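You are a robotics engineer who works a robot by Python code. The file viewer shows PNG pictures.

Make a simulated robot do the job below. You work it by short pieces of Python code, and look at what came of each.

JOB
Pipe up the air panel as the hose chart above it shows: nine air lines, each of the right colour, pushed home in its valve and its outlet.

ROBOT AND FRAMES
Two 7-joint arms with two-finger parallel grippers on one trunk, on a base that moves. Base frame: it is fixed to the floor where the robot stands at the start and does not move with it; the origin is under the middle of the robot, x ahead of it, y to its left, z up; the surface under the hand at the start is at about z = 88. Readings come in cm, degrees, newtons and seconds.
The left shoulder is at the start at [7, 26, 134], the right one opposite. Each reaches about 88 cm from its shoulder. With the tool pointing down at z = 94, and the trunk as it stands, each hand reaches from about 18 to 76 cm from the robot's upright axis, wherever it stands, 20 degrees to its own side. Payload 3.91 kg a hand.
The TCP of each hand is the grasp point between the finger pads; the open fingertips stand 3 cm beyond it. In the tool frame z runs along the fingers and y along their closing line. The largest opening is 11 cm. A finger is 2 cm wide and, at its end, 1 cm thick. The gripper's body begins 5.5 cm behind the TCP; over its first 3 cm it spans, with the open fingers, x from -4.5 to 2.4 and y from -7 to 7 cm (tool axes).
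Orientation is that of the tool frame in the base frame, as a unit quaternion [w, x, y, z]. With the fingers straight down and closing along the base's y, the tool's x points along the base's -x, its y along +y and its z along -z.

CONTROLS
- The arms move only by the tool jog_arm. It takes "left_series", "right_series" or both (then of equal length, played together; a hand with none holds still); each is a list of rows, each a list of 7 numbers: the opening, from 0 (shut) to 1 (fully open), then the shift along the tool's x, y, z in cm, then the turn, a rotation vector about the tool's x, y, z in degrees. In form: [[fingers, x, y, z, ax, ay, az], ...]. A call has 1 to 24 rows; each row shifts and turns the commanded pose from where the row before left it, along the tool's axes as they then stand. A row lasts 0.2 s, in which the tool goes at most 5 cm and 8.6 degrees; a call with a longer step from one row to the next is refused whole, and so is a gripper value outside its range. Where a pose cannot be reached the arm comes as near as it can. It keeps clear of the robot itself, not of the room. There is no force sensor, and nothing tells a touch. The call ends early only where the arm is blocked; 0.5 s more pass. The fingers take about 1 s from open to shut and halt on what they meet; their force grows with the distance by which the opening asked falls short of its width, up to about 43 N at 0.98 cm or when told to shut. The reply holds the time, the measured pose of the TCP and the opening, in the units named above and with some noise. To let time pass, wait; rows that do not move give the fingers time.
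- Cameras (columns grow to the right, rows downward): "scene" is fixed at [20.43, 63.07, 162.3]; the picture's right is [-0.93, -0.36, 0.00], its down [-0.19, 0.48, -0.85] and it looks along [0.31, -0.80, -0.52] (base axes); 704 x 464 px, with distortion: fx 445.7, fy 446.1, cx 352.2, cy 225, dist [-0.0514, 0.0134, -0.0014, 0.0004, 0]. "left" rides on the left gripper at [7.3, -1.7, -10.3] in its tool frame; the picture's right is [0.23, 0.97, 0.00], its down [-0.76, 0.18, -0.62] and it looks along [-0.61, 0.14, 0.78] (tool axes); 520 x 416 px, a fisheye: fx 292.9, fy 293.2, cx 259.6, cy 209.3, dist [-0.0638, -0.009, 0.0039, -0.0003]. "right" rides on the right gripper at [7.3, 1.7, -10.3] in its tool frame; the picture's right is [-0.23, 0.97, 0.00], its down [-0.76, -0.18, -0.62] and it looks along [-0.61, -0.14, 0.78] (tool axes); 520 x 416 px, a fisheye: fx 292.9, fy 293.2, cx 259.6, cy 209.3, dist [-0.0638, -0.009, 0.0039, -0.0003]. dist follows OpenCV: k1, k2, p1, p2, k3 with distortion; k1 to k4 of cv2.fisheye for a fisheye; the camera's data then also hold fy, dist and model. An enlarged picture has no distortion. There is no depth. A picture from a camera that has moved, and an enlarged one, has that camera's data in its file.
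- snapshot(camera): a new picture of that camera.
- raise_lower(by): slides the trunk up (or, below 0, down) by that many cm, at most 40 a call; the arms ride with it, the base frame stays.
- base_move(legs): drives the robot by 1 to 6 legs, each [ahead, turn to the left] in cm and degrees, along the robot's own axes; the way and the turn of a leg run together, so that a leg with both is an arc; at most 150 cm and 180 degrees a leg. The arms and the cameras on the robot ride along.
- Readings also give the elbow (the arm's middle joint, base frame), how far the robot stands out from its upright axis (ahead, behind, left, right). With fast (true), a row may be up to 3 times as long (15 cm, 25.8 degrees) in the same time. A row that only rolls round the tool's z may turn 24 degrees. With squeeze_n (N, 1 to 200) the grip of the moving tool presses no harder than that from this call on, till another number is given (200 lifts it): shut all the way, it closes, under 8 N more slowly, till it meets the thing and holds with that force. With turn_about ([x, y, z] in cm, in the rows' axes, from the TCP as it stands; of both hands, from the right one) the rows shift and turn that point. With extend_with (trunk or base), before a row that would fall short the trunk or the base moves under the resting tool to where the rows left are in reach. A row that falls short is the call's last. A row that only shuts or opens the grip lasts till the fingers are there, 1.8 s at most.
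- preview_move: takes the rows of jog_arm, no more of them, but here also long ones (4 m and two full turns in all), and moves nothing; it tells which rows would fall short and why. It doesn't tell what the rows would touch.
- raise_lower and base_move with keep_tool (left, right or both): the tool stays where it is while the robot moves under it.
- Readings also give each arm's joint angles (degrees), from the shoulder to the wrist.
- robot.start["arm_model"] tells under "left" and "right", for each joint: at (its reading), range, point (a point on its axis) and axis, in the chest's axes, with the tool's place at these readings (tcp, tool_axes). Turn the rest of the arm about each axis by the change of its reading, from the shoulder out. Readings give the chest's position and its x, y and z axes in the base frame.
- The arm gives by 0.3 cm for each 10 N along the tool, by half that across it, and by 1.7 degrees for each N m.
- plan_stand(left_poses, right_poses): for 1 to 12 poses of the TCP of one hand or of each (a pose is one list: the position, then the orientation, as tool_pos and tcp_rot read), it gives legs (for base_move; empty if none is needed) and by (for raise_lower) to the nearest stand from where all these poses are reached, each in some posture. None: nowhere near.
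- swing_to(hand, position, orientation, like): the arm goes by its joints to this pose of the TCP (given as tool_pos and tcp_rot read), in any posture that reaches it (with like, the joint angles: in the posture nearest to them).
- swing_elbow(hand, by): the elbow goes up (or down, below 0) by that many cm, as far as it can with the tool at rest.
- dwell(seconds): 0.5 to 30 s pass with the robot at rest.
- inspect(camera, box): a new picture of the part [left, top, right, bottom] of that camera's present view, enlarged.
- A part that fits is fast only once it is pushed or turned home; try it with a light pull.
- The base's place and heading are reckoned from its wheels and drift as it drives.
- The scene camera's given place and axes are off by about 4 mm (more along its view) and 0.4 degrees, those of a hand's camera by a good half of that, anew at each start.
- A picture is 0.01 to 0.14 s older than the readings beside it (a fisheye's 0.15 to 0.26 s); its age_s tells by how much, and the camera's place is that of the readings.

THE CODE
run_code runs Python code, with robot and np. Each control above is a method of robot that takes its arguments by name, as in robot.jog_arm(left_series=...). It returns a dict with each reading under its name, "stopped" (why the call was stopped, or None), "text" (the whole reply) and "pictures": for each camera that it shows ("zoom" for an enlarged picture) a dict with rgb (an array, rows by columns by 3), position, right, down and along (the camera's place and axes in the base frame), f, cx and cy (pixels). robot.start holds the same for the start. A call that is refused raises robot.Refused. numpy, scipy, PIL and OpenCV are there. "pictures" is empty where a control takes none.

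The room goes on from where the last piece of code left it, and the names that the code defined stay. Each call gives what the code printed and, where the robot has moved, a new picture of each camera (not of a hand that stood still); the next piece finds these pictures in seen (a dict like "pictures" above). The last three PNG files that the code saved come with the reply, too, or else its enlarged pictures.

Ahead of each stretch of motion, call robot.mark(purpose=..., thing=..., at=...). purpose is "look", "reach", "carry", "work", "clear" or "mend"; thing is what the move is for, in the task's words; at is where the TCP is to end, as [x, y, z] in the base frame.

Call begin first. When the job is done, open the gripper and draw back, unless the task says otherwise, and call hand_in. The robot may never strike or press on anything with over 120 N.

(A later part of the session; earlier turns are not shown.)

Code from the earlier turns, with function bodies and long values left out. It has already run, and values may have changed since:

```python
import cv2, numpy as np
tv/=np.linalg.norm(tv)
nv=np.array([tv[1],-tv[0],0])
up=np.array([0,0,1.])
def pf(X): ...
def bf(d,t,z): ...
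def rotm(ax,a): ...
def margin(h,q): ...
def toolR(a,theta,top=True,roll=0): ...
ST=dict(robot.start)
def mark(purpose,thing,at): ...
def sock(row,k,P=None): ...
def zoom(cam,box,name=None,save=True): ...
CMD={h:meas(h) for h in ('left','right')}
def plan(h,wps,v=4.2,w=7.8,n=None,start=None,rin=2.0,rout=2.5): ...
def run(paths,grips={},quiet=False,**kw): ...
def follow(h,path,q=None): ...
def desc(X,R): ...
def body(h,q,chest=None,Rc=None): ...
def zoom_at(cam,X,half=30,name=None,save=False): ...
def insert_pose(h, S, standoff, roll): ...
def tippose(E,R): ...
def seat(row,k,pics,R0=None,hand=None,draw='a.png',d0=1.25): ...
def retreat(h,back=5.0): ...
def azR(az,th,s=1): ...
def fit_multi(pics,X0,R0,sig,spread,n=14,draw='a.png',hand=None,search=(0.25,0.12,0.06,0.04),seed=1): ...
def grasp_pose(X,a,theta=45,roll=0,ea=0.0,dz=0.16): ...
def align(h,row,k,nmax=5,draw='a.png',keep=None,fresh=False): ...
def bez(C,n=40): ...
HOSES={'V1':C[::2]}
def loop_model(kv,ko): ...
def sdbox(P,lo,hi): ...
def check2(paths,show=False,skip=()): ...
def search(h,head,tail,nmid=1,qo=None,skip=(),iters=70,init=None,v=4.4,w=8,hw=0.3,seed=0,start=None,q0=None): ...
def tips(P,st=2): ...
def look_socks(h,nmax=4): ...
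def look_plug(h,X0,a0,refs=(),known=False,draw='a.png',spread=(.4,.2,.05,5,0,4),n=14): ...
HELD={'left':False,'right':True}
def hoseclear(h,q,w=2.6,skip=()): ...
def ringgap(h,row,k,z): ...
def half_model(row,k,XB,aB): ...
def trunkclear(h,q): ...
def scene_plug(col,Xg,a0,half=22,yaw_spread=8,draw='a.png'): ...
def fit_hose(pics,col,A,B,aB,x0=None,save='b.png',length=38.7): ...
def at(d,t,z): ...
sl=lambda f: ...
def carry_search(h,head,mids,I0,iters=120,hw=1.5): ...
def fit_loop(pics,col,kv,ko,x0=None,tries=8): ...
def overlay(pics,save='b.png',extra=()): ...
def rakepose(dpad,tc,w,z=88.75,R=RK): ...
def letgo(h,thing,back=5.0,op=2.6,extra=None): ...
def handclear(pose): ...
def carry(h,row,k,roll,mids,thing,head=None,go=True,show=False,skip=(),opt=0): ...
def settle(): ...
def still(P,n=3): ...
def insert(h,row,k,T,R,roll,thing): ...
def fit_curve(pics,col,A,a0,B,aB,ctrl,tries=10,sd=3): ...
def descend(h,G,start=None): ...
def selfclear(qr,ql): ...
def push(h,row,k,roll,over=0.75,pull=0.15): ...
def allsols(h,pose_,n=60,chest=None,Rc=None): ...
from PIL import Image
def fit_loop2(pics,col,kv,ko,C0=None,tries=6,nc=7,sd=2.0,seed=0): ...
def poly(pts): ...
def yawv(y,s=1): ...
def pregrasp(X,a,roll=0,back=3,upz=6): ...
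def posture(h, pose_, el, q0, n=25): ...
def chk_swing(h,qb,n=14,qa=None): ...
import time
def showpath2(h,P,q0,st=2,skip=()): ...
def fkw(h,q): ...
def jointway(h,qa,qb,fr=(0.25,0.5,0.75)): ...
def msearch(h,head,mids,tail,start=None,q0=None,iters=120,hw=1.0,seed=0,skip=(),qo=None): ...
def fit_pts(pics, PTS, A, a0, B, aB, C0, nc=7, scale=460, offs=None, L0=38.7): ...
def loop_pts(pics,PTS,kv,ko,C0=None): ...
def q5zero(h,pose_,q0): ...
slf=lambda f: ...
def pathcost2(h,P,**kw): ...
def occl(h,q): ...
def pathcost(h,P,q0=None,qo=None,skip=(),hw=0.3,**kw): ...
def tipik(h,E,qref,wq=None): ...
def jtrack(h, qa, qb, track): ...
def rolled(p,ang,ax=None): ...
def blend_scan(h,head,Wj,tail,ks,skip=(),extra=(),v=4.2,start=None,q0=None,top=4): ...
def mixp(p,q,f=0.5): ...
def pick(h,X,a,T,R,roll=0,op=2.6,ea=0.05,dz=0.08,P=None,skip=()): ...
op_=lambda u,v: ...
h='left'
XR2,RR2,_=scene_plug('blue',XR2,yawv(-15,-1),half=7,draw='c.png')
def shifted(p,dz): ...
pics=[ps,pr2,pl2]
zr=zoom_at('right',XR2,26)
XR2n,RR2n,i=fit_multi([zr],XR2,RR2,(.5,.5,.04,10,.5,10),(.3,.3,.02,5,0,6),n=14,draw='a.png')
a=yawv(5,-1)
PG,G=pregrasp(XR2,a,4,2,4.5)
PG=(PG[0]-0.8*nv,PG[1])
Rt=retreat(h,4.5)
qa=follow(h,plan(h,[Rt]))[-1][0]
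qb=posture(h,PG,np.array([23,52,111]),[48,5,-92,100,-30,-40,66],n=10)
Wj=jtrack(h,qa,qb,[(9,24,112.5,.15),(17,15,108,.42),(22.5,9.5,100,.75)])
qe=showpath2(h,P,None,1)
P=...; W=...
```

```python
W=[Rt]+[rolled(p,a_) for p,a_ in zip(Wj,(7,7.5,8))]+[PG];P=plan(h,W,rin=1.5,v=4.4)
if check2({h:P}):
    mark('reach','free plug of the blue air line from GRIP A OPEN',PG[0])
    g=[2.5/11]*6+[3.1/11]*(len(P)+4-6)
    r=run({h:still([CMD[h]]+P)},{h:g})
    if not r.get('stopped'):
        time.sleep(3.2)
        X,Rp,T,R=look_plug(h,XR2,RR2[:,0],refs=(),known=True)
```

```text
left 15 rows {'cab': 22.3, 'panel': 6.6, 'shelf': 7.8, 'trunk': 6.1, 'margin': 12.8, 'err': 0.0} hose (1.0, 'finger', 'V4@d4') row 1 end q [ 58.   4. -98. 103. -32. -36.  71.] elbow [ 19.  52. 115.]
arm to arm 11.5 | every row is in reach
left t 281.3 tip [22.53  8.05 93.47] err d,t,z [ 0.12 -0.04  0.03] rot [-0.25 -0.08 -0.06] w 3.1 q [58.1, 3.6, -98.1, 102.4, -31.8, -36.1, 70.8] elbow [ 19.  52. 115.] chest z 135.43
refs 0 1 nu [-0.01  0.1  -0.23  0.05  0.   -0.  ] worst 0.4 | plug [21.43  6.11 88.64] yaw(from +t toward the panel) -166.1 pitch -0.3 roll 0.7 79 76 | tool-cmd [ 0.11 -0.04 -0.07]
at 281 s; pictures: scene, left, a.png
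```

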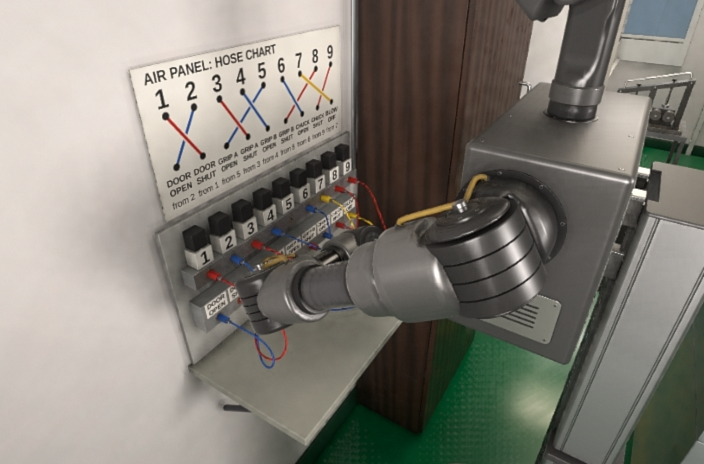

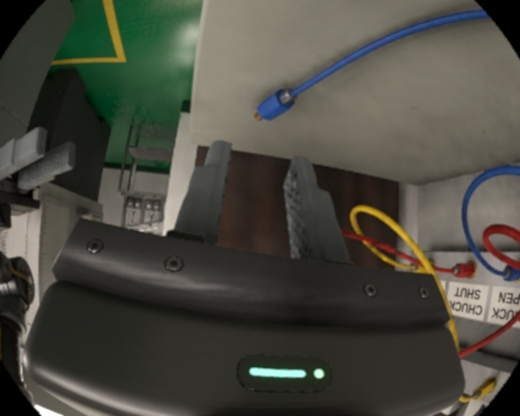

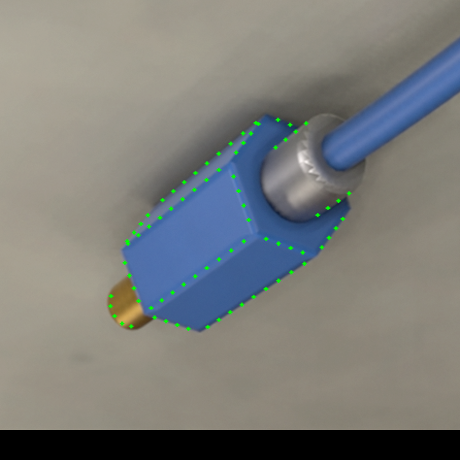

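```python
ok=pick(h,X,yawv(4,-1),T,R,roll=3,op=3.1,ea=0.0,dz=0.03,skip=('O3',));print(ok)
if ok:
    roll=-24;I0=insert_pose(h,sock('V',5),2.5,roll);Iin=insert_pose(h,sock('V',5),-1.8,roll)
    T0,R0=CMD[h];E0=T0+3*R0[:,2]
    Hd=tippose(E0+4.0*up+0.5*tv-0.8*nv,rotm(up,np.radians(3))@R0)
    qa=follow(h,plan(h,[Hd]))[-1][0];qb=q5zero(h,I0,[30,3,-48,120,0,-93,60])
    Wj=jtrack(h,qa,qb,[(22,9,100,.25),(18,15,108,.55),(10.5,22.5,112,.85)])
    Wc=blend_scan(h,[Hd],Wj,[I0],(0,4,8,12),skip=('O3',),extra=[Iin])
    Pc=plan(h,Wc,v=4.2);showpath2(h,Pc+[Iin],None,1,skip=('O3',));print(check2({h:Pc+[Iin]},skip=('O3',)))
```

```text
left 5 rows {'cab': 20.4, 'panel': 11.6, 'shelf': 3.3, 'trunk': 13.3, 'margin': 23.7, 'err': 0.0} hose (0.0, 'fore', 'V4@d17') row 5 end q [  55.    1. -100.   91.  -27.  -28.   64.] elbow [ 20.  51. 113.]
arm to arm 11.5 | every row is in reach
left t 283.5 tip [21.32  6.09 88.89] err d,t,z [-0.03 -0.05  0.06] rot [-0.02 -0.08 -0.15] w 1.31 q [55.2, 0.7, -100.6, 90.9, -26.4, -28.6, 63.9] elbow [ 20.  51. 113.] chest z 135.42
in hand: centre from fingertip (along,side,up) [ 0.26  0.01 -0.06] rot(roll,pitch,yaw) [-3.25 -0.93  2.76] 41 41
True
[(0.5, 12.0, 8.0, 50.0, 54.0, 7.0), (0.5, 12.0, 12.0, 50.0, 55.0, 8.0), (0.6, 8.0, 12.0, 49.0, 53.0, -6.0), (0.7, 12.0, 4.0, 50.0, 54.0, 5.0)]
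0 tip [22.  6. 90.] [ 56.   1. -99.  94. -28. -31.  67.] el [ 20.  51. 114.] cab 20.6 pan 12.3 sh 4.9 tr 14.1 m 24 e 0.00 (1.4, 'fore', 'V4@d17')
1 tip [22.  7. 94.] [ 58.   2. -98. 102. -30. -42.  72.] el [ 20.  51. 115.] cab 21.3 pan 11.8 sh 8.0 tr 11.7 m 25 e 0.00 (4.0, 'hand', 'V8@d15')
2 tip [22.  8. 97.] [ 58.   2. -99. 109. -27. -54.  72.] el [ 19.  52. 115.] cab 22.1 pan 11.8 sh 10.0 tr 8.9 m 25 e 0.00 (3.9, 'plug', 'V9')
3 tip [22.  9. 99.] [  58.    3. -100.  115.  -22.  -65.   71.] el [ 19.  52. 115.] cab 23.0 pan 11.7 sh 11.9 tr 6.7 m 26 e 0.00 (3.2, 'plug', 'V9')
4 tip [ 21.  10. 102.] [ 57.   3. -98. 119. -21. -74.  73.] el [ 20.  52. 114.] cab 23.9 pan 11.9 sh 13.9 tr 5.5 m 25 e 0.00 (3.7, 'plug', 'V9')
5 tip [ 20.  12. 104.] [ 53.   4. -92. 122. -23. -81.  75.] el [ 21.  53. 112.] cab 24.5 pan 13.4 sh 15.6 tr 5.0 m 22 e 0.00 (4.3, 'elbow', 'V1@d13')
6 tip [ 19.  13. 106.] [ 47.   5. -85. 124. -23. -86.  73.] el [ 23.  53. 110.] cab 25.2 pan 15.5 sh 14.2 tr 5.0 m 20 e 0.00 (4.5, 'elbow', 'V1@d14')
7 tip [ 18.  15. 107.] [ 44.   5. -80. 126. -21. -91.  71.] el [ 24.  54. 108.] cab 26.0 pan 16.8 sh 12.8 tr 5.4 m 18 e 0.00 (4.9, 'elbow', 'V1@d15')
8 tip [ 16.  17. 109.] [ 42.   5. -76. 128. -17. -95.  70.] el [ 25.  54. 108.] cab 27.1 pan 17.7 sh 12.0 tr 6.2 m 16 e 0.00 (5.2, 'elbow', 'V1@d16')
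9 tip [ 14.  19. 110.] [ 40.   6. -71. 129. -13. -98.  69.] el [ 26.  54. 107.] cab 28.4 pan 18.0 sh 11.4 tr 7.6 m 15 e 0.00 (5.0, 'plug', 'V6')
10 tip [ 12.  21. 111.] [  38.    6.  -66.  129.   -9. -100.   67.] el [ 27.  54. 106.] cab 29.8 pan 16.3 sh 10.8 tr 9.4 m 15 e 0.00 (3.3, 'plug', 'V6')
11 tip [ 10.  22. 111.] [  37.    6.  -61.  128.   -5. -100.   65.] el [ 27.  54. 106.] cab 31.1 pan 14.1 sh 10.2 tr 10.8 m 15 e 0.00 (3.2, 'plug', 'V6')
12 tip [  8.  24. 111.] [ 34.   4. -55. 125.   0. -99.  61.] el [ 29.  54. 105.] cab 32.3 pan 11.4 sh 9.3 tr 9.6 m 16 e 0.00 (3.4, 'finger', 'V6@d7')
13 tip [  6.  25. 110.] [ 31.   3. -50. 123.   4. -97.  57.] el [ 30.  53. 104.] cab 33.0 pan 9.5 sh 8.7 tr 8.3 m 18 e 0.00 (3.3, 'finger', 'V4@d9')
14 tip [  5.  25. 110.] [ 30.   2. -48. 122.   5. -97.  55.] el [ 30.  52. 104.] cab 33.4 pan 8.7 sh 8.5 tr 7.7 m 18 e 0.00 (3.0, 'finger', 'V4@d8')
15 tip [  1.  25. 110.] [ 30.  -2. -41. 114.   7. -93.  46.] el [ 30.  50. 104.] cab 33.4 pan 4.4 sh 8.6 tr 6.2 m 21 e 0.00 (2.8, 'hand', 'V4@d8')
left 16 rows {'cab': 20.6, 'panel': 4.4, 'shelf': 4.9, 'trunk': 5.0, 'margin': 14.8, 'err': 0.0} hose (1.4, 'fore', 'V4@d17') row 1 end q [ 30.  -2. -41. 114.   7. -93.  46.] elbow [ 30.  50. 104.]
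arm to arm 11.6 | every row is in reach
True
at 284 s; pictures: scene, left, a.png
```

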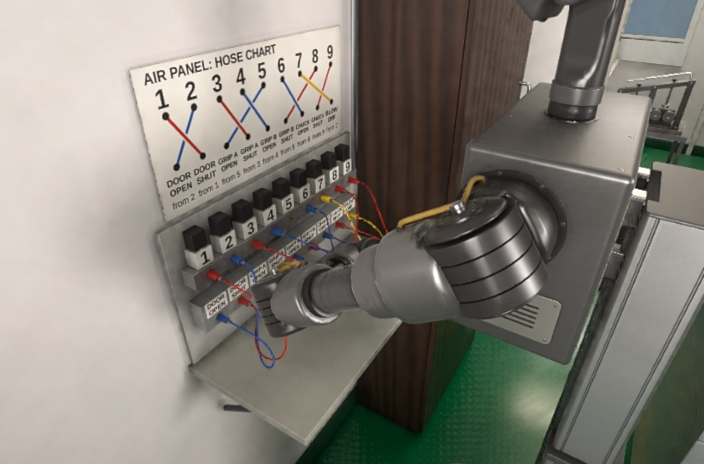

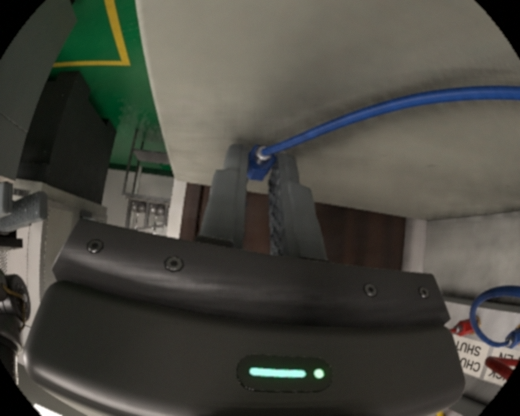

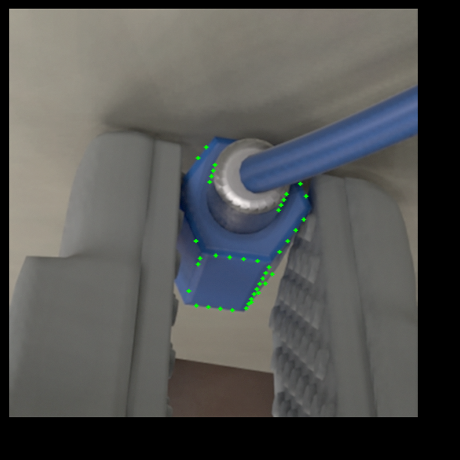

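```python
mark('carry','blue air line from GRIP A OPEN to valve 5',I0[0]);r=run({h:still(Pc)})
if not r.get('stopped'):
    time.sleep(3.2);T,R,e=align(h,'V',5);T,R,e=align(h,'V',5)
```

```text
left t 287.2 tip [  5.43  24.78 110.06] err d,t,z [ 0.23 -0.09 -0.03] rot [-0.04 -0.13  0.16] w 1.3 q [32.6, 4.1, -52.9, 122.0, 11.0, -97.1, 54.4] elbow [ 29.  53. 105.] chest z 135.5
in hand: centre from fingertip (along,side,up) [ 0.33  0.02 -0.07] rot(roll,pitch,yaw) [-3.64 -1.31  2.39] 44 41
['target n=37 off(-0.06,-0.05)'] nu [-0.02 -0.05 -0.04 -0.    0.01 -0.01] worst 0.0
tip-socket (d,t,z) [ 2.77 -0.13  0.02] axis err (t,z) deg [-0.25  0.6 ]
in hand: centre from fingertip (along,side,up) [ 0.34  0.02 -0.08] rot(roll,pitch,yaw) [-3.64 -1.32  2.38] 44 41
['target n=37 off(-0.06,-0.04)'] nu [-0.02 -0.05 -0.04 -0.    0.01 -0.01] worst 0.0
tip-socket (d,t,z) [ 2.76 -0.13  0.01] axis err (t,z) deg [-0.25  0.61]
at 287 s; pictures: scene, left, a.png
```

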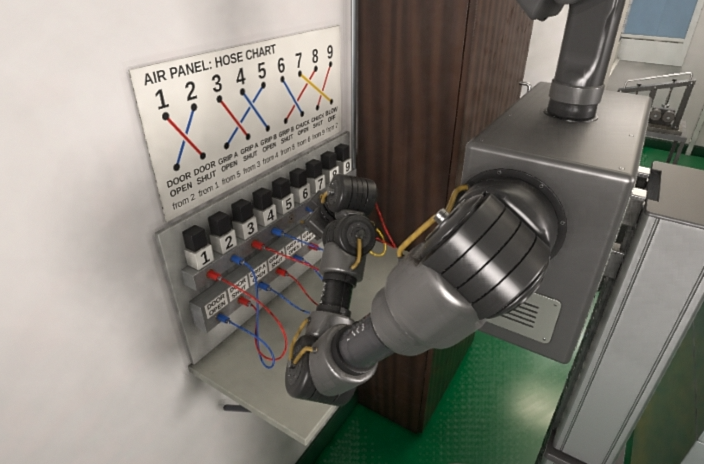

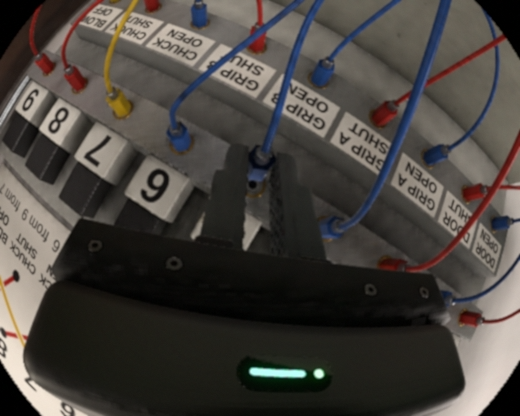

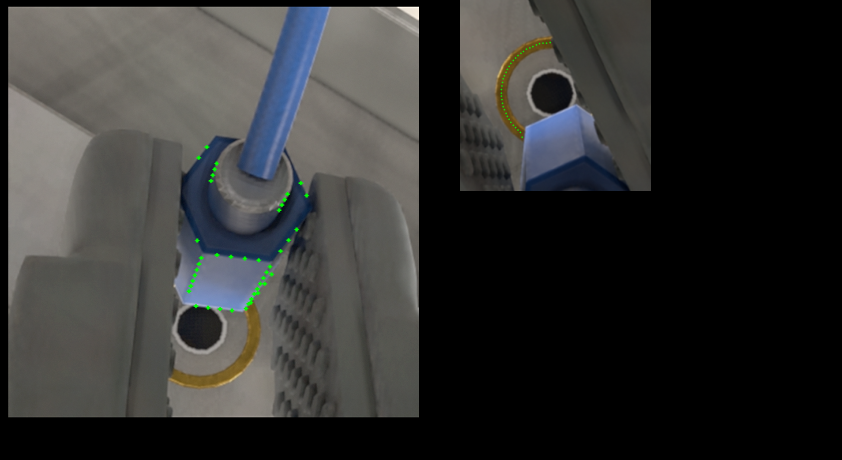

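```python
ok=insert(h,'V',5,T,R,roll,'blue air line into valve 5');print(ok)
time.sleep(2)
Image.fromarray(cv2.resize(zoom_at('right',sock('V',5)-nv*1.5,14)['rgb'],(700,700))).save('b.png')
```

```text
left t 288.9 tip [  2.29  24.89 110.18] err d,t,z [ 0.35 -0.1   0.09] rot [-0.25 -0.17  0.02] w 1.3 q [30.9, 0.2, -46.1, 116.8, 12.5, -94.3, 45.8] elbow [ 30.  51. 104.] chest z 135.57
  tip-socket if no slip [-0.44  0.02 -0.06] from 1 sockets
left t 290.8 tip [  1.37  24.95 110.16] err d,t,z [ 0.02 -0.07  0.03] rot [-0.32 -0.22 -0.08] w 1.3 q [30.9, -0.6, -44.7, 115.5, 12.6, -93.4, 44.1] elbow [ 30.  50. 104.] chest z 135.45
  tip-socket if no slip [-1.45  0.02 -0.07] from 1 sockets
  slip along 0.01 44 40 gap -0.21 gap by ring (0.05, 26)
True
at 291 s; pictures: scene, left, a.png, b.png
```

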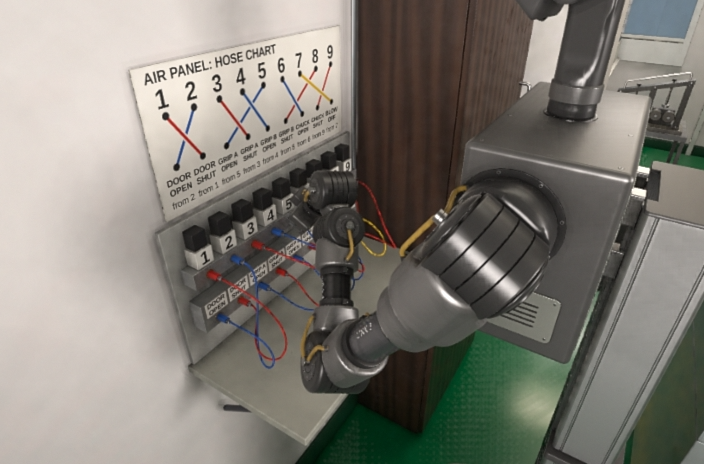

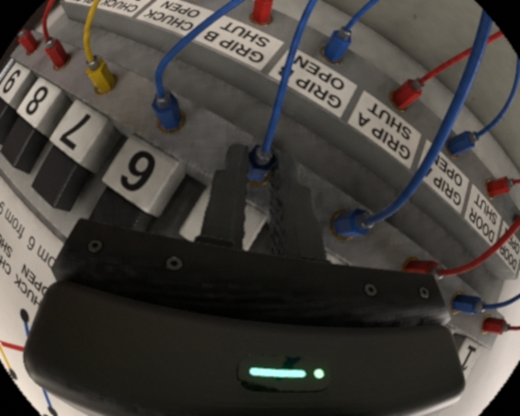

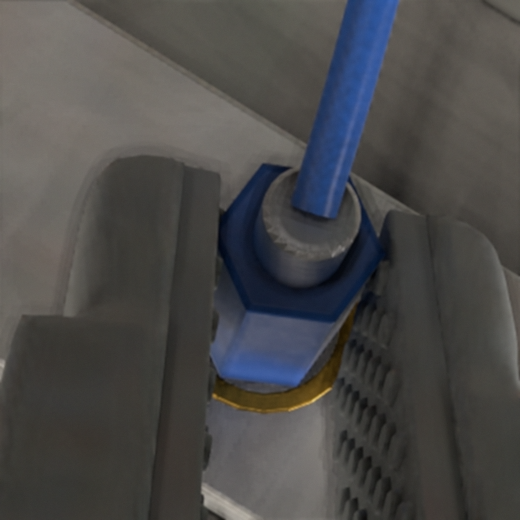

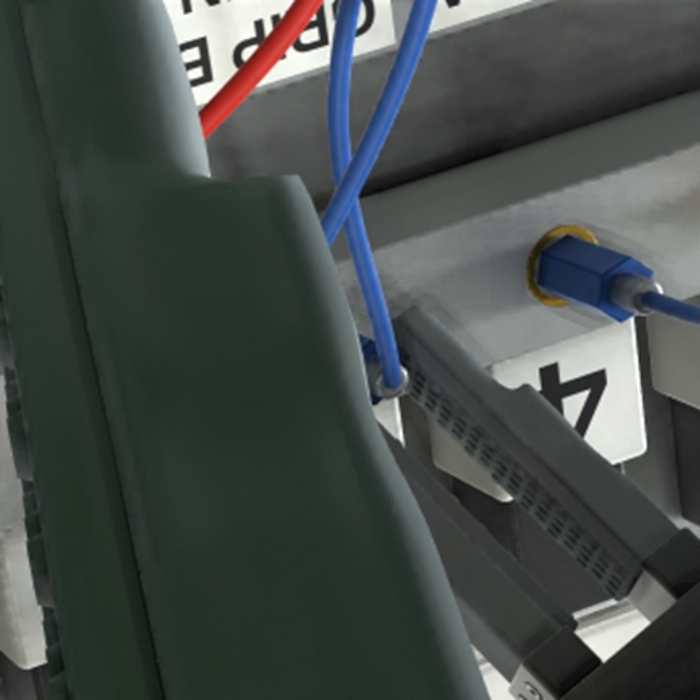

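```python
HELD[h]=False;HOSES.pop('O3',None)
HOSES['V5']=bez(poly([(3.2,24.8,110),(10,24.5,108),(21,24,98),(19,32,88),(10,37,98),(3.2,37.2,99)]),60)
PLx=tippose(bf(31,56,102),azR(22,14,-1))
Rt=retreat(h,4.5)
M=[tippose(bf(13,29,114),azR(15,22,-1)),tippose(bf(25,42,108),azR(25,12,-1))]
W=msearch(h,[Rt],M,[PLx],iters=160,hw=3,seed=2)
P=[CMD[h]]+plan(h,W,v=4.4,w=8,rin=1.5);qe=showpath2(h,P,None,1);print(occl(h,qe),check2({h:P}))
```

```text
search 46.1 [[-12.0, 0.0, -8.0, -2.0, 2.0, 5.0], [14.0, 5.0, 5.0, -23.0, -43.0, -40.0]]
0 tip [  1.  25. 110.] [ 30.  -1. -44. 116.  13. -94.  43.] el [ 30.  50. 104.] cab 33.5 pan 4.7 sh 8.6 tr 6.7 m 21 e 0.00 (0.3, 'finger', 'V5@d3')
1 tip [  3.  26. 112.] [ 31.   0. -45. 120.  13. -98.  44.] el [ 30.  51. 104.] cab 34.3 pan 6.5 sh 8.8 tr 7.4 m 17 e 0.00 (1.1, 'finger', 'V5@d3')
2 tip [  4.  29. 110.] [ 27.   6. -45. 124.  12. -93.  45.] el [ 32.  55. 103.] cab 37.5 pan 7.4 sh 7.9 tr 8.7 m 20 e 0.00 (-1.2, 'finger', 'V4@d5')
3 tip [  3.  32. 106.] [ 23.  11. -44. 123.  12. -84.  43.] el [ 35.  58. 102.] cab 40.2 pan 7.2 sh 8.0 tr 9.8 m 21 e 0.00 (-0.4, 'finger', 'V4@d5')
4 tip [  4.  35. 104.] [ 16.  19. -44. 126.  13. -72.  42.] el [ 39.  63. 101.] cab 43.7 pan 9.2 sh 10.9 tr 10.6 m 18 e 0.00 (-1.0, 'finger', 'V3@d10')
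5 tip [  7.  38. 104.] [ 10.  27. -45. 131.  16. -60.  39.] el [ 43.  68. 102.] cab 46.8 pan 12.5 sh 13.9 tr 8.8 m 13 e 0.00 (1.5, 'finger', 'V3@d11')
6 tip [ 10.  39. 105.] [  3.  33. -45. 135.  17. -47.  37.] el [ 47.  72. 103.] cab 49.4 pan 15.6 sh 12.5 tr 8.2 m 9 e 0.00 (1.9, 'hand', 'V1@d15')
7 tip [ 14.  41. 106.] [ -4.  40. -44. 137.  18. -34.  35.] el [ 51.  76. 105.] cab 51.8 pan 18.6 sh 11.7 tr 8.5 m 7 e 0.00 (3.2, 'finger', 'V1@d14')
8 tip [ 17.  42. 107.] [-11.  47. -43. 139.  20. -20.  32.] el [ 54.  79. 108.] cab 54.0 pan 21.6 sh 11.6 tr 8.9 m 5 e 0.00 (3.8, 'finger', 'V1@d14')
9 tip [ 21.  44. 108.] [-17.  53. -42. 139.  21.  -6.  30.] el [ 56.  82. 111.] cab 56.3 pan 24.5 sh 12.2 tr 9.3 m 5 e 0.00 (5.9, 'finger', 'V1@d15')
10 tip [ 25.  45. 109.] [-24.  59. -42. 138.  24.   9.  27.] el [ 58.  85. 115.] cab 59.0 pan 27.6 sh 13.2 tr 8.2 m 6 e 0.00 (9.4, 'finger', 'V1@d15')
11 tip [ 29.  47. 110.] [-32.  65. -41. 137.  27.  23.  23.] el [ 58.  87. 119.] cab 62.0 pan 31.0 sh 14.7 tr 8.0 m 7 e 0.00 (13.2, 'finger', 'V1@d15')
12 tip [ 33.  49. 110.] [-40.  70. -41. 136.  32.  34.  19.] el [ 59.  88. 122.] cab 65.2 pan 34.7 sh 16.6 tr 9.6 m 8 e 0.00 (17.0, 'finger', 'V1@d16')
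13 tip [ 34.  52. 109.] [-47.  72. -42. 135.  39.  34.  17.] el [ 59.  89. 124.] cab 67.3 pan 37.4 sh 18.7 tr 11.3 m 9 e 0.00 (18.4, 'finger', 'V1@d16')
14 tip [ 33.  53. 107.] [-49.  70. -42. 136.  43.  28.  17.] el [ 60.  88. 124.] cab 67.6 pan 38.0 sh 19.5 tr 11.6 m 8 e 0.00 (18.0, 'finger', 'V1@d16')
15 tip [ 33.  54. 105.] [-50.  68. -42. 138.  45.  21.  16.] el [ 61.  88. 124.] cab 67.5 pan 38.1 sh 19.9 tr 11.7 m 6 e 0.00 (17.6, 'finger', 'V1@d16')
16 tip [ 32.  55. 104.] [-50.  66. -42. 139.  47.  12.  15.] el [ 63.  87. 123.] cab 67.3 pan 37.9 sh 19.5 tr 11.6 m 5 e 0.00 (17.2, 'finger', 'V1@d17')
17 tip [ 31.  56. 102.] [-49.  64. -42. 140.  48.   6.  14.] el [ 63.  86. 122.] cab 67.1 pan 37.8 sh 19.0 tr 11.7 m 4 e 0.00 (16.8, 'finger', 'V1@d17')
18 tip [ 31.  56. 102.] [-49.  63. -42. 141.  48.   4.  14.] el [ 64.  86. 121.] cab 67.0 pan 37.7 sh 18.8 tr 11.7 m 3 e 0.00 (16.5, 'finger', 'V1@d17')
left 19 rows {'cab': 33.5, 'panel': 4.7, 'shelf': 7.9, 'trunk': 6.7, 'margin': 3.4, 'err': 0.0} hose (-1.2, 'finger', 'V4@d5') row 3 end q [-49.  63. -42. 141.  48.   4.  14.] elbow [ 64.  86. 121.]
arm to arm 33.4 | every row is in reach
0 True
at 291 s; pictures: scene
```

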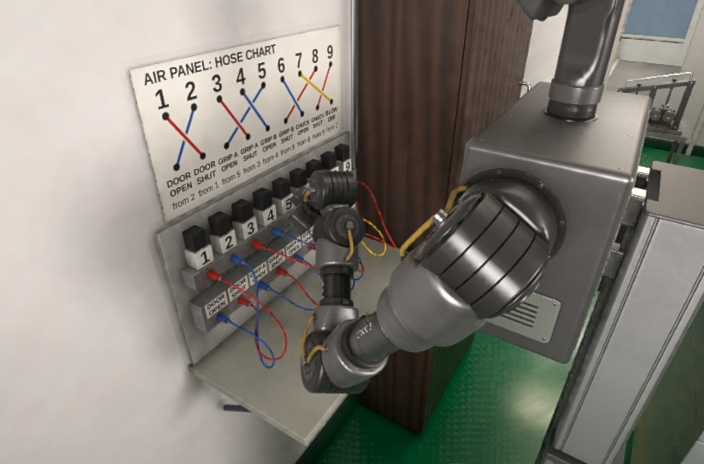

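```python
res_=[]
for (tp,az,th) in (((28,52,104),62,14),((29,50,108),65,10),((30,48,110),70,10)):
  PLx=tippose(bf(*tp),azR(az,th,-1))
  for a1,t1,r1,a2,t2,r2 in ((20,32,-25,50,20,-10),(25,28,-15,55,18,-5),(15,30,-10,45,18,0),(30,30,-30,60,20,-15),(25,22,-20,55,12,-10),(15,22,-5,45,12,0)):
    azv=lambda az_:np.cos(np.radians(az_))*nv-np.sin(np.radians(az_))*tv
    W=[Rt,tippose(bf(10,28.5,114),toolR(azv(a1),t1,False,r1)),tippose(bf(20,37,112),toolR(azv(a2),t2,False,r2)),PLx]
    P=plan(h,W,v=4.4,w=8,rin=1.5);F=follow(h,P)
    res_.append((pathcost(h,P,hw=3),tp,(a1,t1,r1,a2,t2,r2),round(min(margin(h,q) for q,_ in F)),round(min(trunkclear(h,q) for q,_ in F),1),min(hoseclear(h,q) for q,_ in F[1:]),pf(body(h,F[-1][0])[5][1]).round(0).tolist(),W))
res_.sort(key=lambda x:x[0])
for x in res_[:6]: print(round(x[0],1),x[1:7])
W=res_[0][-1];P=[CMD[h]]+plan(h,W,v=4.4,w=8,rin=1.5);qe=showpath2(h,P,None,1);print(occl(h,qe),check2({h:P}))
```

```text
64.5 ((28, 52, 104), (25, 22, -20, 55, 12, -10), 0, np.float64(6.5), (2.2, 'finger', 'V4@d7'), [50.0, 91.0, 130.0])
74.5 ((29, 50, 108), (25, 22, -20, 55, 12, -10), 0, np.float64(6.7), (2.2, 'finger', 'V4@d7'), [50.0, 91.0, 131.0])
90.9 ((30, 48, 110), (25, 22, -20, 55, 12, -10), 0, np.float64(6.6), (2.2, 'finger', 'V4@d7'), [49.0, 91.0, 131.0])
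294.0 ((28, 52, 104), (15, 30, -10, 45, 18, 0), 0, np.float64(7.1), (1.5, 'finger', 'V3@d12'), [51.0, 91.0, 129.0])
328.5 ((29, 50, 108), (15, 30, -10, 45, 18, 0), 0, np.float64(5.4), (2.1, 'finger', 'V3@d12'), [51.0, 91.0, 130.0])
366.5 ((30, 48, 110), (15, 30, -10, 45, 18, 0), 0, np.float64(5.2), (2.1, 'finger', 'V3@d13'), [50.0, 91.0, 131.0])
0 tip [  1.  25. 110.] [ 30.  -1. -44. 116.  13. -94.  43.] el [ 30.  50. 104.] cab 33.5 pan 4.7 sh 8.6 tr 6.7 m 21 e 0.00 (0.3, 'finger', 'V5@d3')
1 tip [  3.  26. 112.] [ 31.  -0. -45. 120.  13. -98.  44.] el [ 30.  51. 104.] cab 34.2 pan 6.3 sh 8.8 tr 7.3 m 17 e 0.00 (0.9, 'finger', 'V5@d3')
2 tip [  6.  27. 113.] [ 29.   4. -46. 128.  11. -97.  45.] el [ 31.  53. 103.] cab 35.8 pan 9.7 sh 8.3 tr 8.2 m 16 e 0.00 (2.3, 'finger', 'V4@d6')
3 tip [  7.  27. 114.] [ 26.   8. -48. 133.  10. -90.  44.] el [ 33.  56. 102.] cab 37.2 pan 11.9 sh 7.8 tr 8.9 m 11 e 0.00 (2.2, 'finger', 'V4@d7')
4 tip [  9.  28. 114.] [ 22.  12. -50. 137.  18. -82.  34.] el [ 35.  59. 101.] cab 38.9 pan 13.5 sh 8.2 tr 8.0 m 7 e 0.00 (2.4, 'finger', 'V4@d8')
5 tip [ 11.  30. 114.] [ 40.  28. -83. 142.  51. -71.  30.] el [ 28.  68. 109.] cab 41.1 pan 15.1 sh 16.2 tr 6.5 m 2 e 0.00 (3.3, 'finger', 'V4@d9')
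6 tip [ 13.  31. 113.] [ 39.  39. -80. 144.  26. -60.  51.] el [ 31.  75. 111.] cab 43.8 pan 16.6 sh 20.8 tr 8.5 m 0 e 0.02 (3.7, 'finger', 'V3@d11')
7 tip [ 16.  33. 113.] [ 25.  45. -60. 144.  -0. -45.  61.] el [ 37.  78. 110.] cab 46.8 pan 17.6 sh 19.1 tr 9.1 m 0 e 0.66 (3.4, 'finger', 'V3@d12')
8 tip [ 18.  36. 112.] [ 20.  55. -58. 144.  -0. -30.  58.] el [ 41.  83. 113.] cab 50.6 pan 19.3 sh 17.6 tr 10.6 m 0 e 0.80 (5.2, 'finger', 'V3@d13')
9 tip [ 21.  39. 111.] [ 12.  62. -54. 144.   0. -19.  53.] el [ 45.  86. 117.] cab 54.2 pan 21.2 sh 16.6 tr 11.0 m 0 e 0.39 (8.4, 'finger', 'V3@d14')
10 tip [ 23.  42. 109.] [  5.  70. -53. 143.   5. -10.  48.] el [ 47.  88. 120.] cab 57.7 pan 23.1 sh 15.8 tr 10.7 m 1 e 0.00 (8.4, 'finger', 'V1@d15')
11 tip [ 25.  46. 107.] [ -1.  76. -54. 140.   9.   0.  43.] el [ 49.  89. 124.] cab 61.3 pan 24.7 sh 14.8 tr 11.4 m 4 e 0.00 (8.2, 'finger', 'V1@d16')
12 tip [ 26.  49. 106.] [ -6.  81. -55. 137.  14.  10.  39.] el [ 50.  90. 127.] cab 64.8 pan 26.7 sh 14.7 tr 13.0 m 7 e 0.00 (9.3, 'finger', 'V1@d16')
13 tip [ 28.  51. 104.] [ -8.  84. -57. 134.  17.  16.  36.] el [ 50.  91. 129.] cab 67.3 pan 28.2 sh 15.2 tr 14.5 m 10 e 0.00 (10.7, 'finger', 'V1@d16')
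14 tip [ 28.  52. 104.] [ -9.  85. -57. 132.  18.  18.  36.] el [ 50.  91. 130.] cab 68.3 pan 28.9 sh 15.6 tr 15.2 m 12 e 0.00 (11.3, 'finger', 'V1@d16')
left 15 rows {'cab': 33.5, 'panel': 4.7, 'shelf': 7.8, 'trunk': 6.5, 'margin': 0.0, 'err': 0.8} hose (0.3, 'finger', 'V5@d3') row 1 end q [ -9.  85. -57. 132.  18.  18.  36.] elbow [ 50.  91. 130.]
arm to arm 33.4 | left hand would fall short: row 8, 9, 10, 11, 12, 13, 14, 15 (row 8: joint 4 at its end (1 is at the shoulder); short by 3.1 cm and 7.0 degrees; another posture of the arm reaches the last pose; with extend_with the robot looks for a place from which the rows are in reach)
6 False
at 291 s; pictures: scene
```

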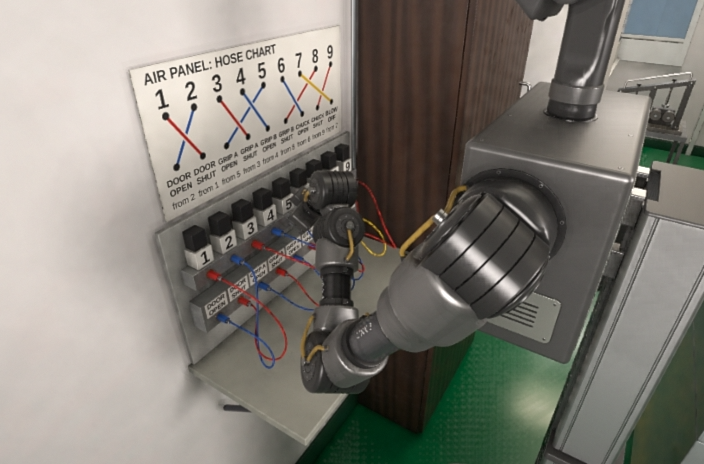

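```python
res_=[]
azv=lambda az_:np.cos(np.radians(az_))*nv-np.sin(np.radians(az_))*tv
for (tp,az,th) in (((28,52,104),62,10),((29,50,106),65,4)):
  PLx=tippose(bf(*tp),azR(az,th,-1))
  for m1 in ((8.5,27.5,113.5),(10,26,113.2)):
   for a1,t1,r1 in ((20,14,-22),(28,14,-22),(20,20,-25),(28,18,-28),(35,14,-25)):
    for m2,a2,t2,r2 in (((19,33,110),55,2,-10),((20,31,109),55,6,-12),((19,35,111),65,0,-8)):
        W=[Rt,tippose(bf(*m1),toolR(azv(a1),t1,False,r1)),tippose(bf(*m2),toolR(azv(a2),t2,False,r2)),PLx]
        P=plan(h,W,v=4.4,w=8,rin=1.5);F=follow(h,P)
        res_.append((pathcost(h,P,hw=3),tp,(m1,a1,t1,r1,m2,a2,t2,r2),round(min(margin(h,q) for q,_ in F)),round(min(trunkclear(h,q) for q,_ in F),1),min(hoseclear(h,q) for q,_ in F[1:]),pf(body(h,F[-1][0])[5][1]).round(0).tolist(),W))
res_.sort(key=lambda x:x[0])
for x in res_[:6]: print(round(x[0],1),x[1:7])
W=res_[0][-1];P=[CMD[h]]+plan(h,W,v=4.4,w=8,rin=1.5);qe=showpath2(h,P,None,1);print(occl(h,qe),check2({h:P}))
```

```text
4.4 ((28, 52, 104), ((10, 26, 113.2), 28, 18, -28, (19, 35, 111), 65, 0, -8), 6, np.float64(7.4), (2.0, 'finger', 'V4@d10'), [50.0, 91.0, 129.0])
5.0 ((29, 50, 106), ((10, 26, 113.2), 28, 18, -28, (19, 35, 111), 65, 0, -8), 6, np.float64(7.3), (1.9, 'finger', 'V4@d10'), [49.0, 90.0, 127.0])
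5.1 ((28, 52, 104), ((8.5, 27.5, 113.5), 28, 14, -22, (19, 35, 111), 65, 0, -8), 7, np.float64(1.6), (1.7, 'finger', 'V4@d8'), [51.0, 90.0, 128.0])
6.1 ((29, 50, 106), ((10, 26, 113.2), 28, 18, -28, (19, 33, 110), 55, 2, -10), 5, np.float64(7.1), (1.9, 'finger', 'V4@d10'), [50.0, 90.0, 127.0])
7.2 ((29, 50, 106), ((8.5, 27.5, 113.5), 28, 14, -22, (19, 33, 110), 55, 2, -10), 6, np.float64(0.7), (1.7, 'finger', 'V4@d8'), [53.0, 90.0, 126.0])
7.6 ((29, 50, 106), ((10, 26, 113.2), 28, 18, -28, (20, 31, 109), 55, 6, -12), 5, np.float64(6.9), (1.7, 'finger', 'V4@d11'), [50.0, 90.0, 127.0])
0 tip [  1.  25. 110.] [ 30.  -1. -44. 116.  13. -94.  43.] el [ 30.  50. 104.] cab 33.5 pan 4.7 sh 8.6 tr 6.7 m 21 e 0.00 (0.3, 'finger', 'V5@d3')
1 tip [  3.  26. 112.] [ 31.  -0. -45. 120.  13. -98.  44.] el [ 30.  51. 104.] cab 34.2 pan 6.4 sh 8.8 tr 7.4 m 17 e 0.00 (1.0, 'finger', 'V5@d3')
2 tip [  6.  26. 113.] [ 28.   3. -46. 128.  12. -94.  45.] el [ 31.  53. 103.] cab 35.5 pan 9.7 sh 8.0 tr 7.7 m 16 e 0.00 (2.6, 'finger', 'V4@d6')
3 tip [  7.  26. 113.] [ 24.   7. -47. 132.  12. -85.  44.] el [ 34.  55. 102.] cab 36.4 pan 11.7 sh 7.6 tr 7.5 m 12 e 0.00 (2.6, 'finger', 'V4@d8')
4 tip [  9.  26. 113.] [ 33.  21. -63. 134.  14. -74.  60.] el [ 30.  64. 106.] cab 37.5 pan 13.2 sh 11.7 tr 10.2 m 10 e 0.01 (2.4, 'finger', 'V4@d9')
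5 tip [ 10.  27. 113.] [ 27.  25. -62. 136.  14. -62.  55.] el [ 34.  67. 105.] cab 39.3 pan 14.3 sh 12.9 tr 8.7 m 8 e 0.00 (2.0, 'finger', 'V4@d10')
6 tip [ 12.  28. 113.] [ 25.  32. -63. 138.  12. -50.  55.] el [ 35.  71. 106.] cab 41.4 pan 15.3 sh 16.6 tr 8.8 m 6 e 0.00 (2.0, 'finger', 'V4@d10')
7 tip [ 14.  30. 112.] [ 24.  39. -64. 138.  10. -38.  55.] el [ 37.  75. 108.] cab 43.8 pan 16.1 sh 17.4 tr 9.6 m 6 e 0.00 (3.1, 'finger', 'V4@d11')
8 tip [ 16.  32. 112.] [ 23.  46. -65. 137.   8. -25.  54.] el [ 39.  78. 110.] cab 46.5 pan 17.0 sh 15.9 tr 10.3 m 7 e 0.00 (2.9, 'finger', 'V3@d13')
9 tip [ 18.  34. 111.] [ 20.  54. -65. 136.   8. -12.  51.] el [ 41.  82. 113.] cab 50.0 pan 18.3 sh 14.2 tr 11.9 m 8 e 0.00 (3.5, 'finger', 'V3@d14')
10 tip [ 20.  38. 110.] [ 17.  61. -65. 135.   8.  -2.  47.] el [ 43.  85. 116.] cab 53.9 pan 20.0 sh 12.9 tr 11.9 m 9 e 0.00 (6.5, 'hand', 'V1@d15')
11 tip [ 22.  41. 108.] [ 13.  68. -65. 135.  10.   6.  44.] el [ 46.  87. 119.] cab 57.6 pan 21.8 sh 12.2 tr 11.5 m 9 e 0.00 (8.1, 'finger', 'V1@d15')
12 tip [ 24.  45. 107.] [  9.  74. -66. 134.  14.  12.  41.] el [ 48.  89. 123.] cab 61.2 pan 23.9 sh 11.9 tr 11.9 m 10 e 0.00 (7.6, 'finger', 'V1@d16')
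13 tip [ 26.  49. 105.] [  4.  80. -68. 132.  18.  17.  38.] el [ 49.  90. 126.] cab 64.9 pan 26.3 sh 12.7 tr 13.2 m 12 e 0.00 (8.8, 'finger', 'V1@d16')
14 tip [ 27.  51. 104.] [  2.  83. -69. 131.  21.  21.  36.] el [ 49.  90. 128.] cab 67.4 pan 28.2 sh 13.9 tr 14.7 m 13 e 0.00 (10.5, 'finger', 'V1@d16')
15 tip [ 28.  52. 104.] [  0.  84. -70. 130.  22.  23.  35.] el [ 50.  91. 129.] cab 68.4 pan 29.0 sh 14.6 tr 15.3 m 14 e 0.00 (11.3, 'finger', 'V1@d16')
left 16 rows {'cab': 33.5, 'panel': 4.7, 'shelf': 7.6, 'trunk': 6.7, 'margin': 6.3, 'err': 0.0} hose (0.3, 'finger', 'V5@d3') row 1 end q [  0.  84. -70. 130.  22.  23.  35.] elbow [ 50.  91. 129.]
arm to arm 32.0 | every row is in reach
5 True
at 291 s; pictures: scene
```

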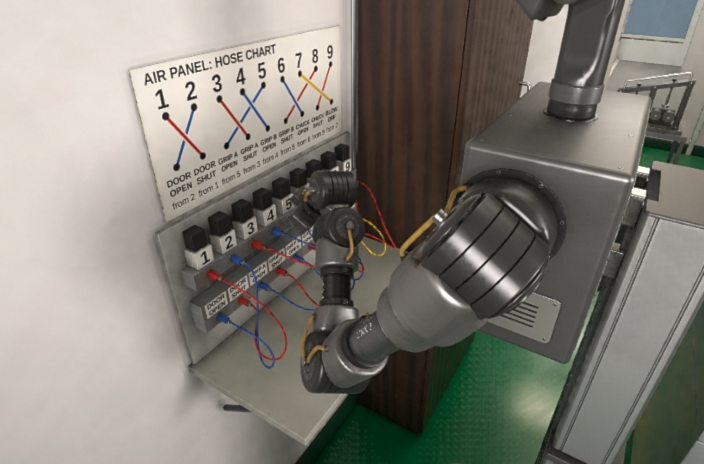

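```python
pr2=zoom_at('right',bf(12,28,101),70);ps=zoom('scene',[235,205,375,330],None,False);pl2=zoom('left',[150,0,520,300],None,False);pics=[ps,pr2,pl2];overlay(pics)
```

```text
at 291 s; pictures: b.png
```

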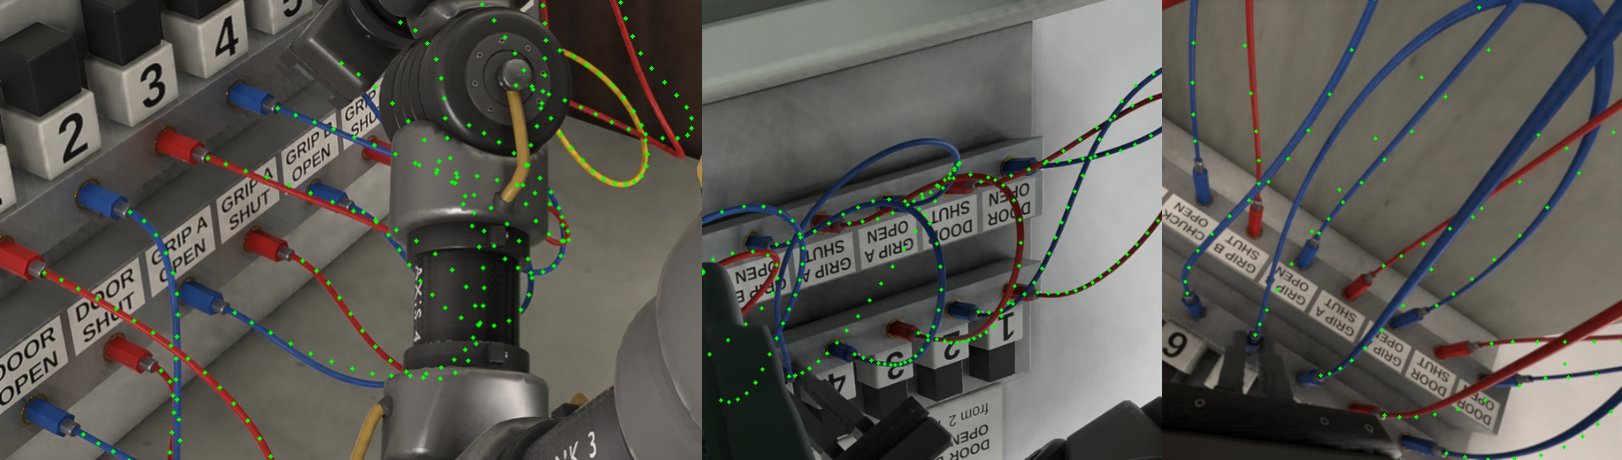

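```python
mark('clear','blue air line in valve 5',W[-1][0])
r=run({h:still(P,2)},{h:[2.4/11]*9+[4.0/11]*(len(P)+2-9)})
time.sleep(3.2)
Image.fromarray(cv2.resize(zoom('scene',[175,160,410,390],None,False)['rgb'],None,fx=2,fy=2,interpolation=cv2.INTER_CUBIC)).save('a.png')
```

```text
left t 295.0 tip [ 28.14  51.97 103.97] err d,t,z [ 0.15 -0.03 -0.04] rot [-0.22 -0.16 -0.09] w 4.03 q [-7.6, 83.3, -61.4, 129.9, 21.0, 22.4, 34.7] elbow [ 50.  90. 128.] chest z 135.44
at 295 s; pictures: scene, left, a.png
```

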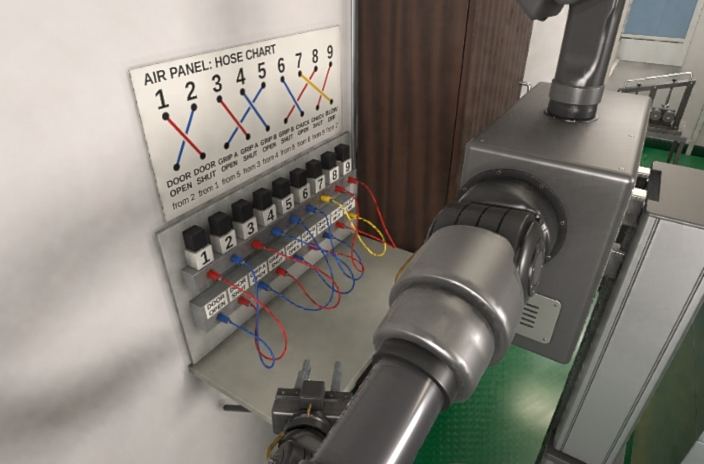

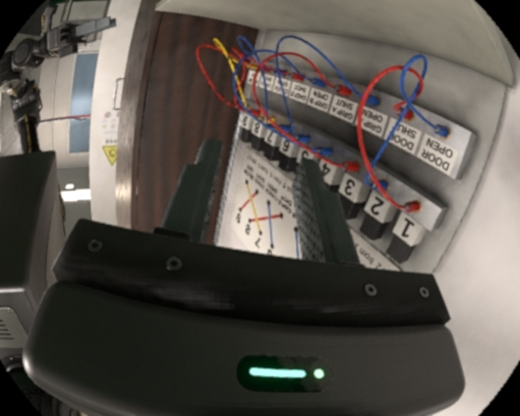

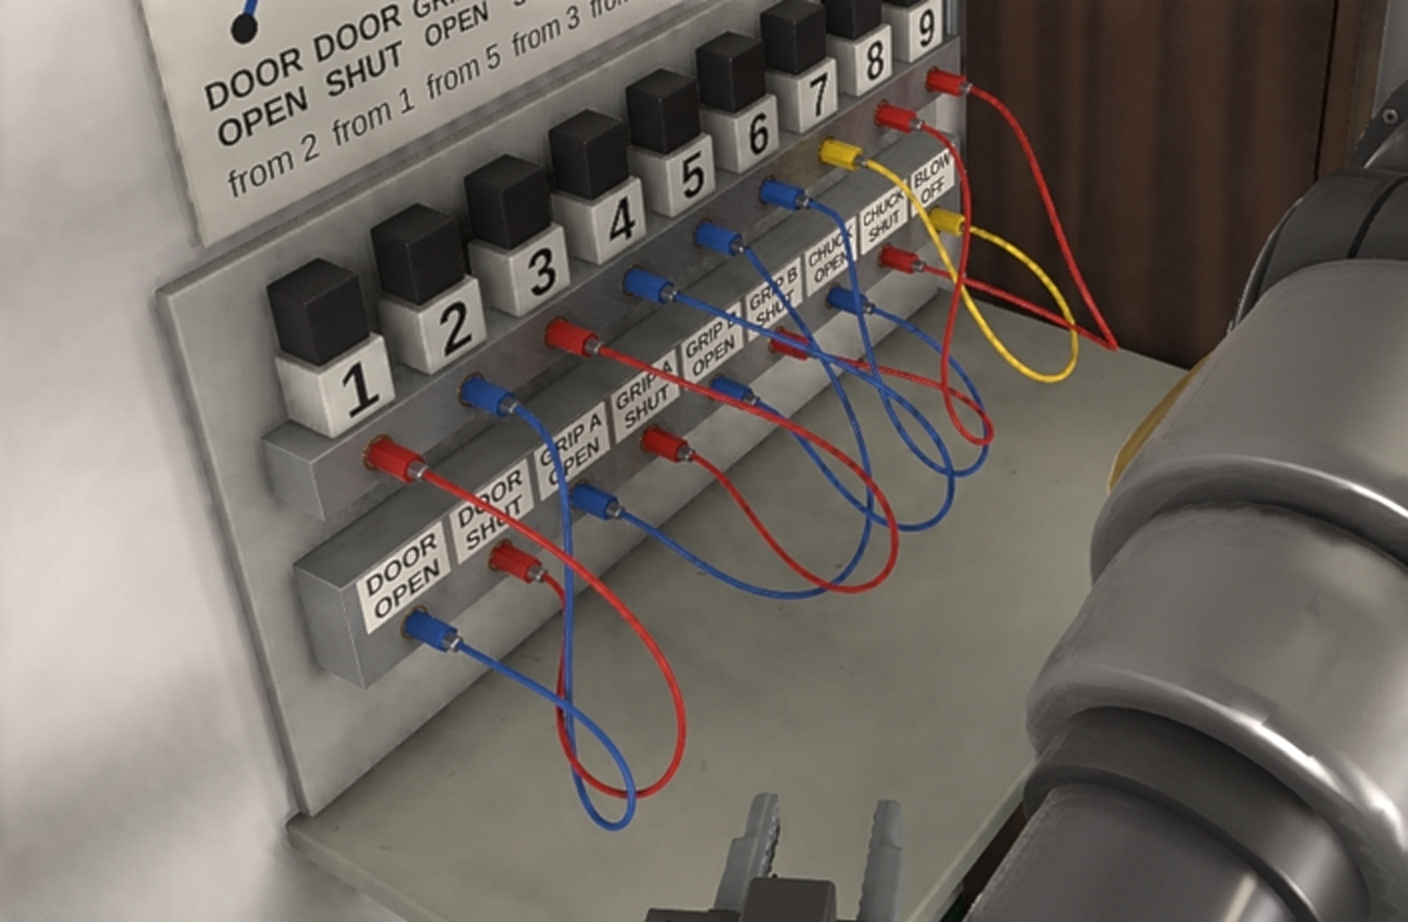

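```python
tiles=[]
for row_ in 'VO':
    for k_ in range(1,10):
        zs=zoom_at('scene',sock(row_,k_)-nv*1.5,12 if k_>4 else 15)
        seat(row_,k_,[zs],draw=None);H_,W_=zs['rgb'].shape[:2]
        tiles.append(cv2.resize(zs['rgb'][:,(W_-H_)//2:(W_+H_)//2],(230,230),interpolation=cv2.INTER_AREA))
Image.fromarray(np.vstack([np.hstack(tiles[:9]),np.hstack(tiles[9:])])).save('a.png')
Image.fromarray(cv2.resize(zoom('scene',[125,20,355,225],None,False)['rgb'],None,fx=1.8,fy=1.8,interpolation=cv2.INTER_CUBIC)).save('b.png')
print(ST['left_width'],ST['right_width'],hoseclear('left',np.array(ST['left_joint angles'])),hoseclear('right',np.array(ST['right_joint angles'])))
```

```text
V 1 gap of hex to face 0.001 off [-0.01 -0.  ] 75 66 0.02
V 2 gap of hex to face -0.018 off [ 0.01 -0.01] 76 74 0.02
V 3 gap of hex to face -0.0 off [-0.02  0.02] 76 71 0.02
V 4 gap of hex to face -0.06 off [-0.01  0.02] 73 72 0.02
V 5 gap of hex to face -0.03 off [ 0.01 -0.02] 72 62 0.02
V 6 gap of hex to face -0.02 off [-0.01  0.01] 73 64 0.02
V 7 gap of hex to face 0.011 off [-0.01 -0.  ] 77 58 0.02
V 8 gap of hex to face 0.026 off [ 0.01 -0.03] 75 64 0.02
V 9 gap of hex to face -0.009 off [-0.01  0.01] 74 71 0.01
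O 1 gap of hex to face -0.036 off [ 0. -0.] 78 66 0.02
O 2 gap of hex to face -0.026 off [ 0.01 -0.01] 80 70 0.02
O 3 gap of hex to face -0.069 off [ 0.02 -0.01] 82 60 0.02
O 4 gap of hex to face 0.001 off [ 0.   -0.02] 81 58 0.02
O 5 gap of hex to face -0.056 off [-0.   -0.01] 71 47 0.02
O 6 gap of hex to face -0.001 off [-0.02  0.02] 73 60 0.02
O 7 gap of hex to face -0.011 off [-0.01  0.  ] 73 59 0.02
O 8 gap of hex to face 0.008 off [-0.02  0.02] 80 68 0.01
O 9 gap of hex to face -0.049 off [-0.01  0.01] 78 50 0.01
4.03 2.64 (11.4, 'finger', 'V1@d16') (18.6, 'finger', 'V9@d17')
at 295 s; pictures: b.png
```

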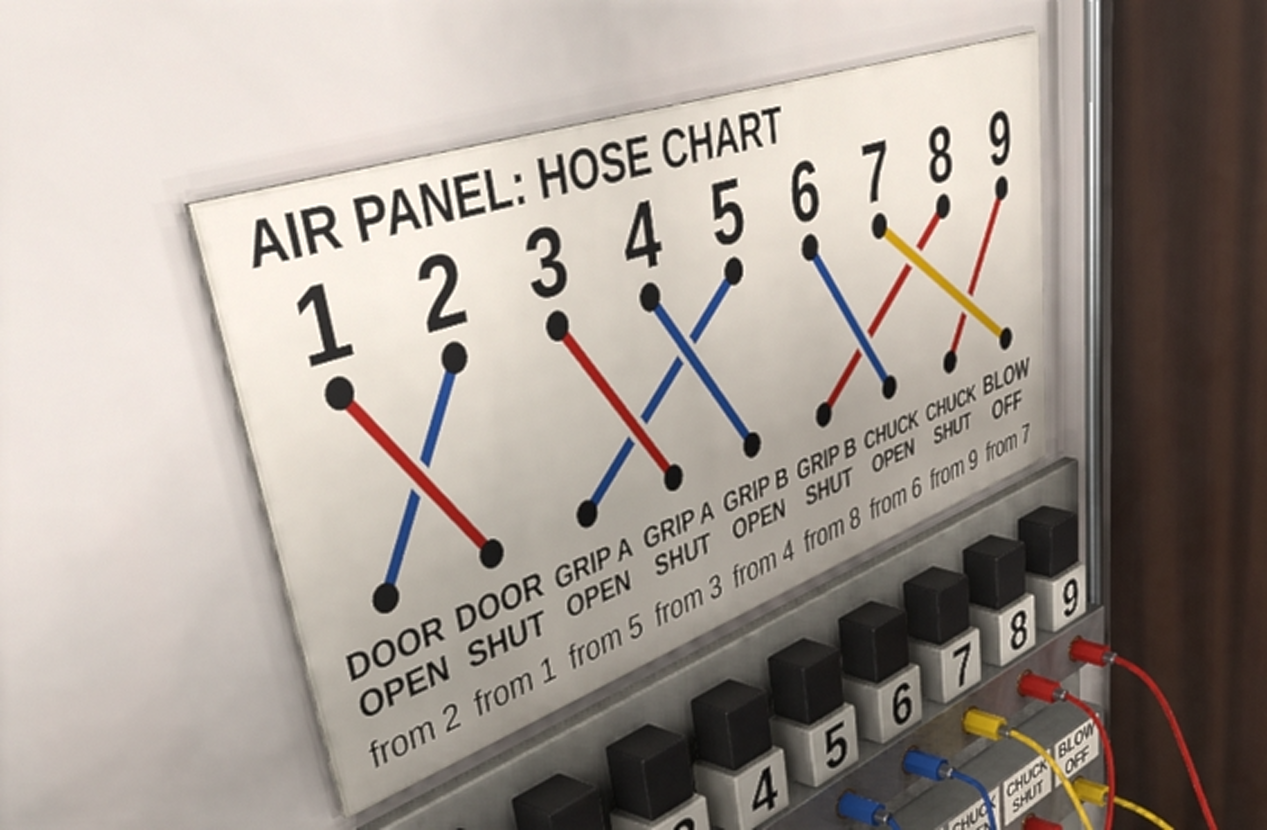

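```python
from PIL import Image
r = robot.snapshot(camera="scene")
p = r["pictures"]["scene"]
Image.fromarray(p["rgb"]).resize((1408, 928), Image.LANCZOS).save("final_scene.png")
print(r["text"][:1500])
```

```text
taken
at 295 s; pictures: final_scene.png
```

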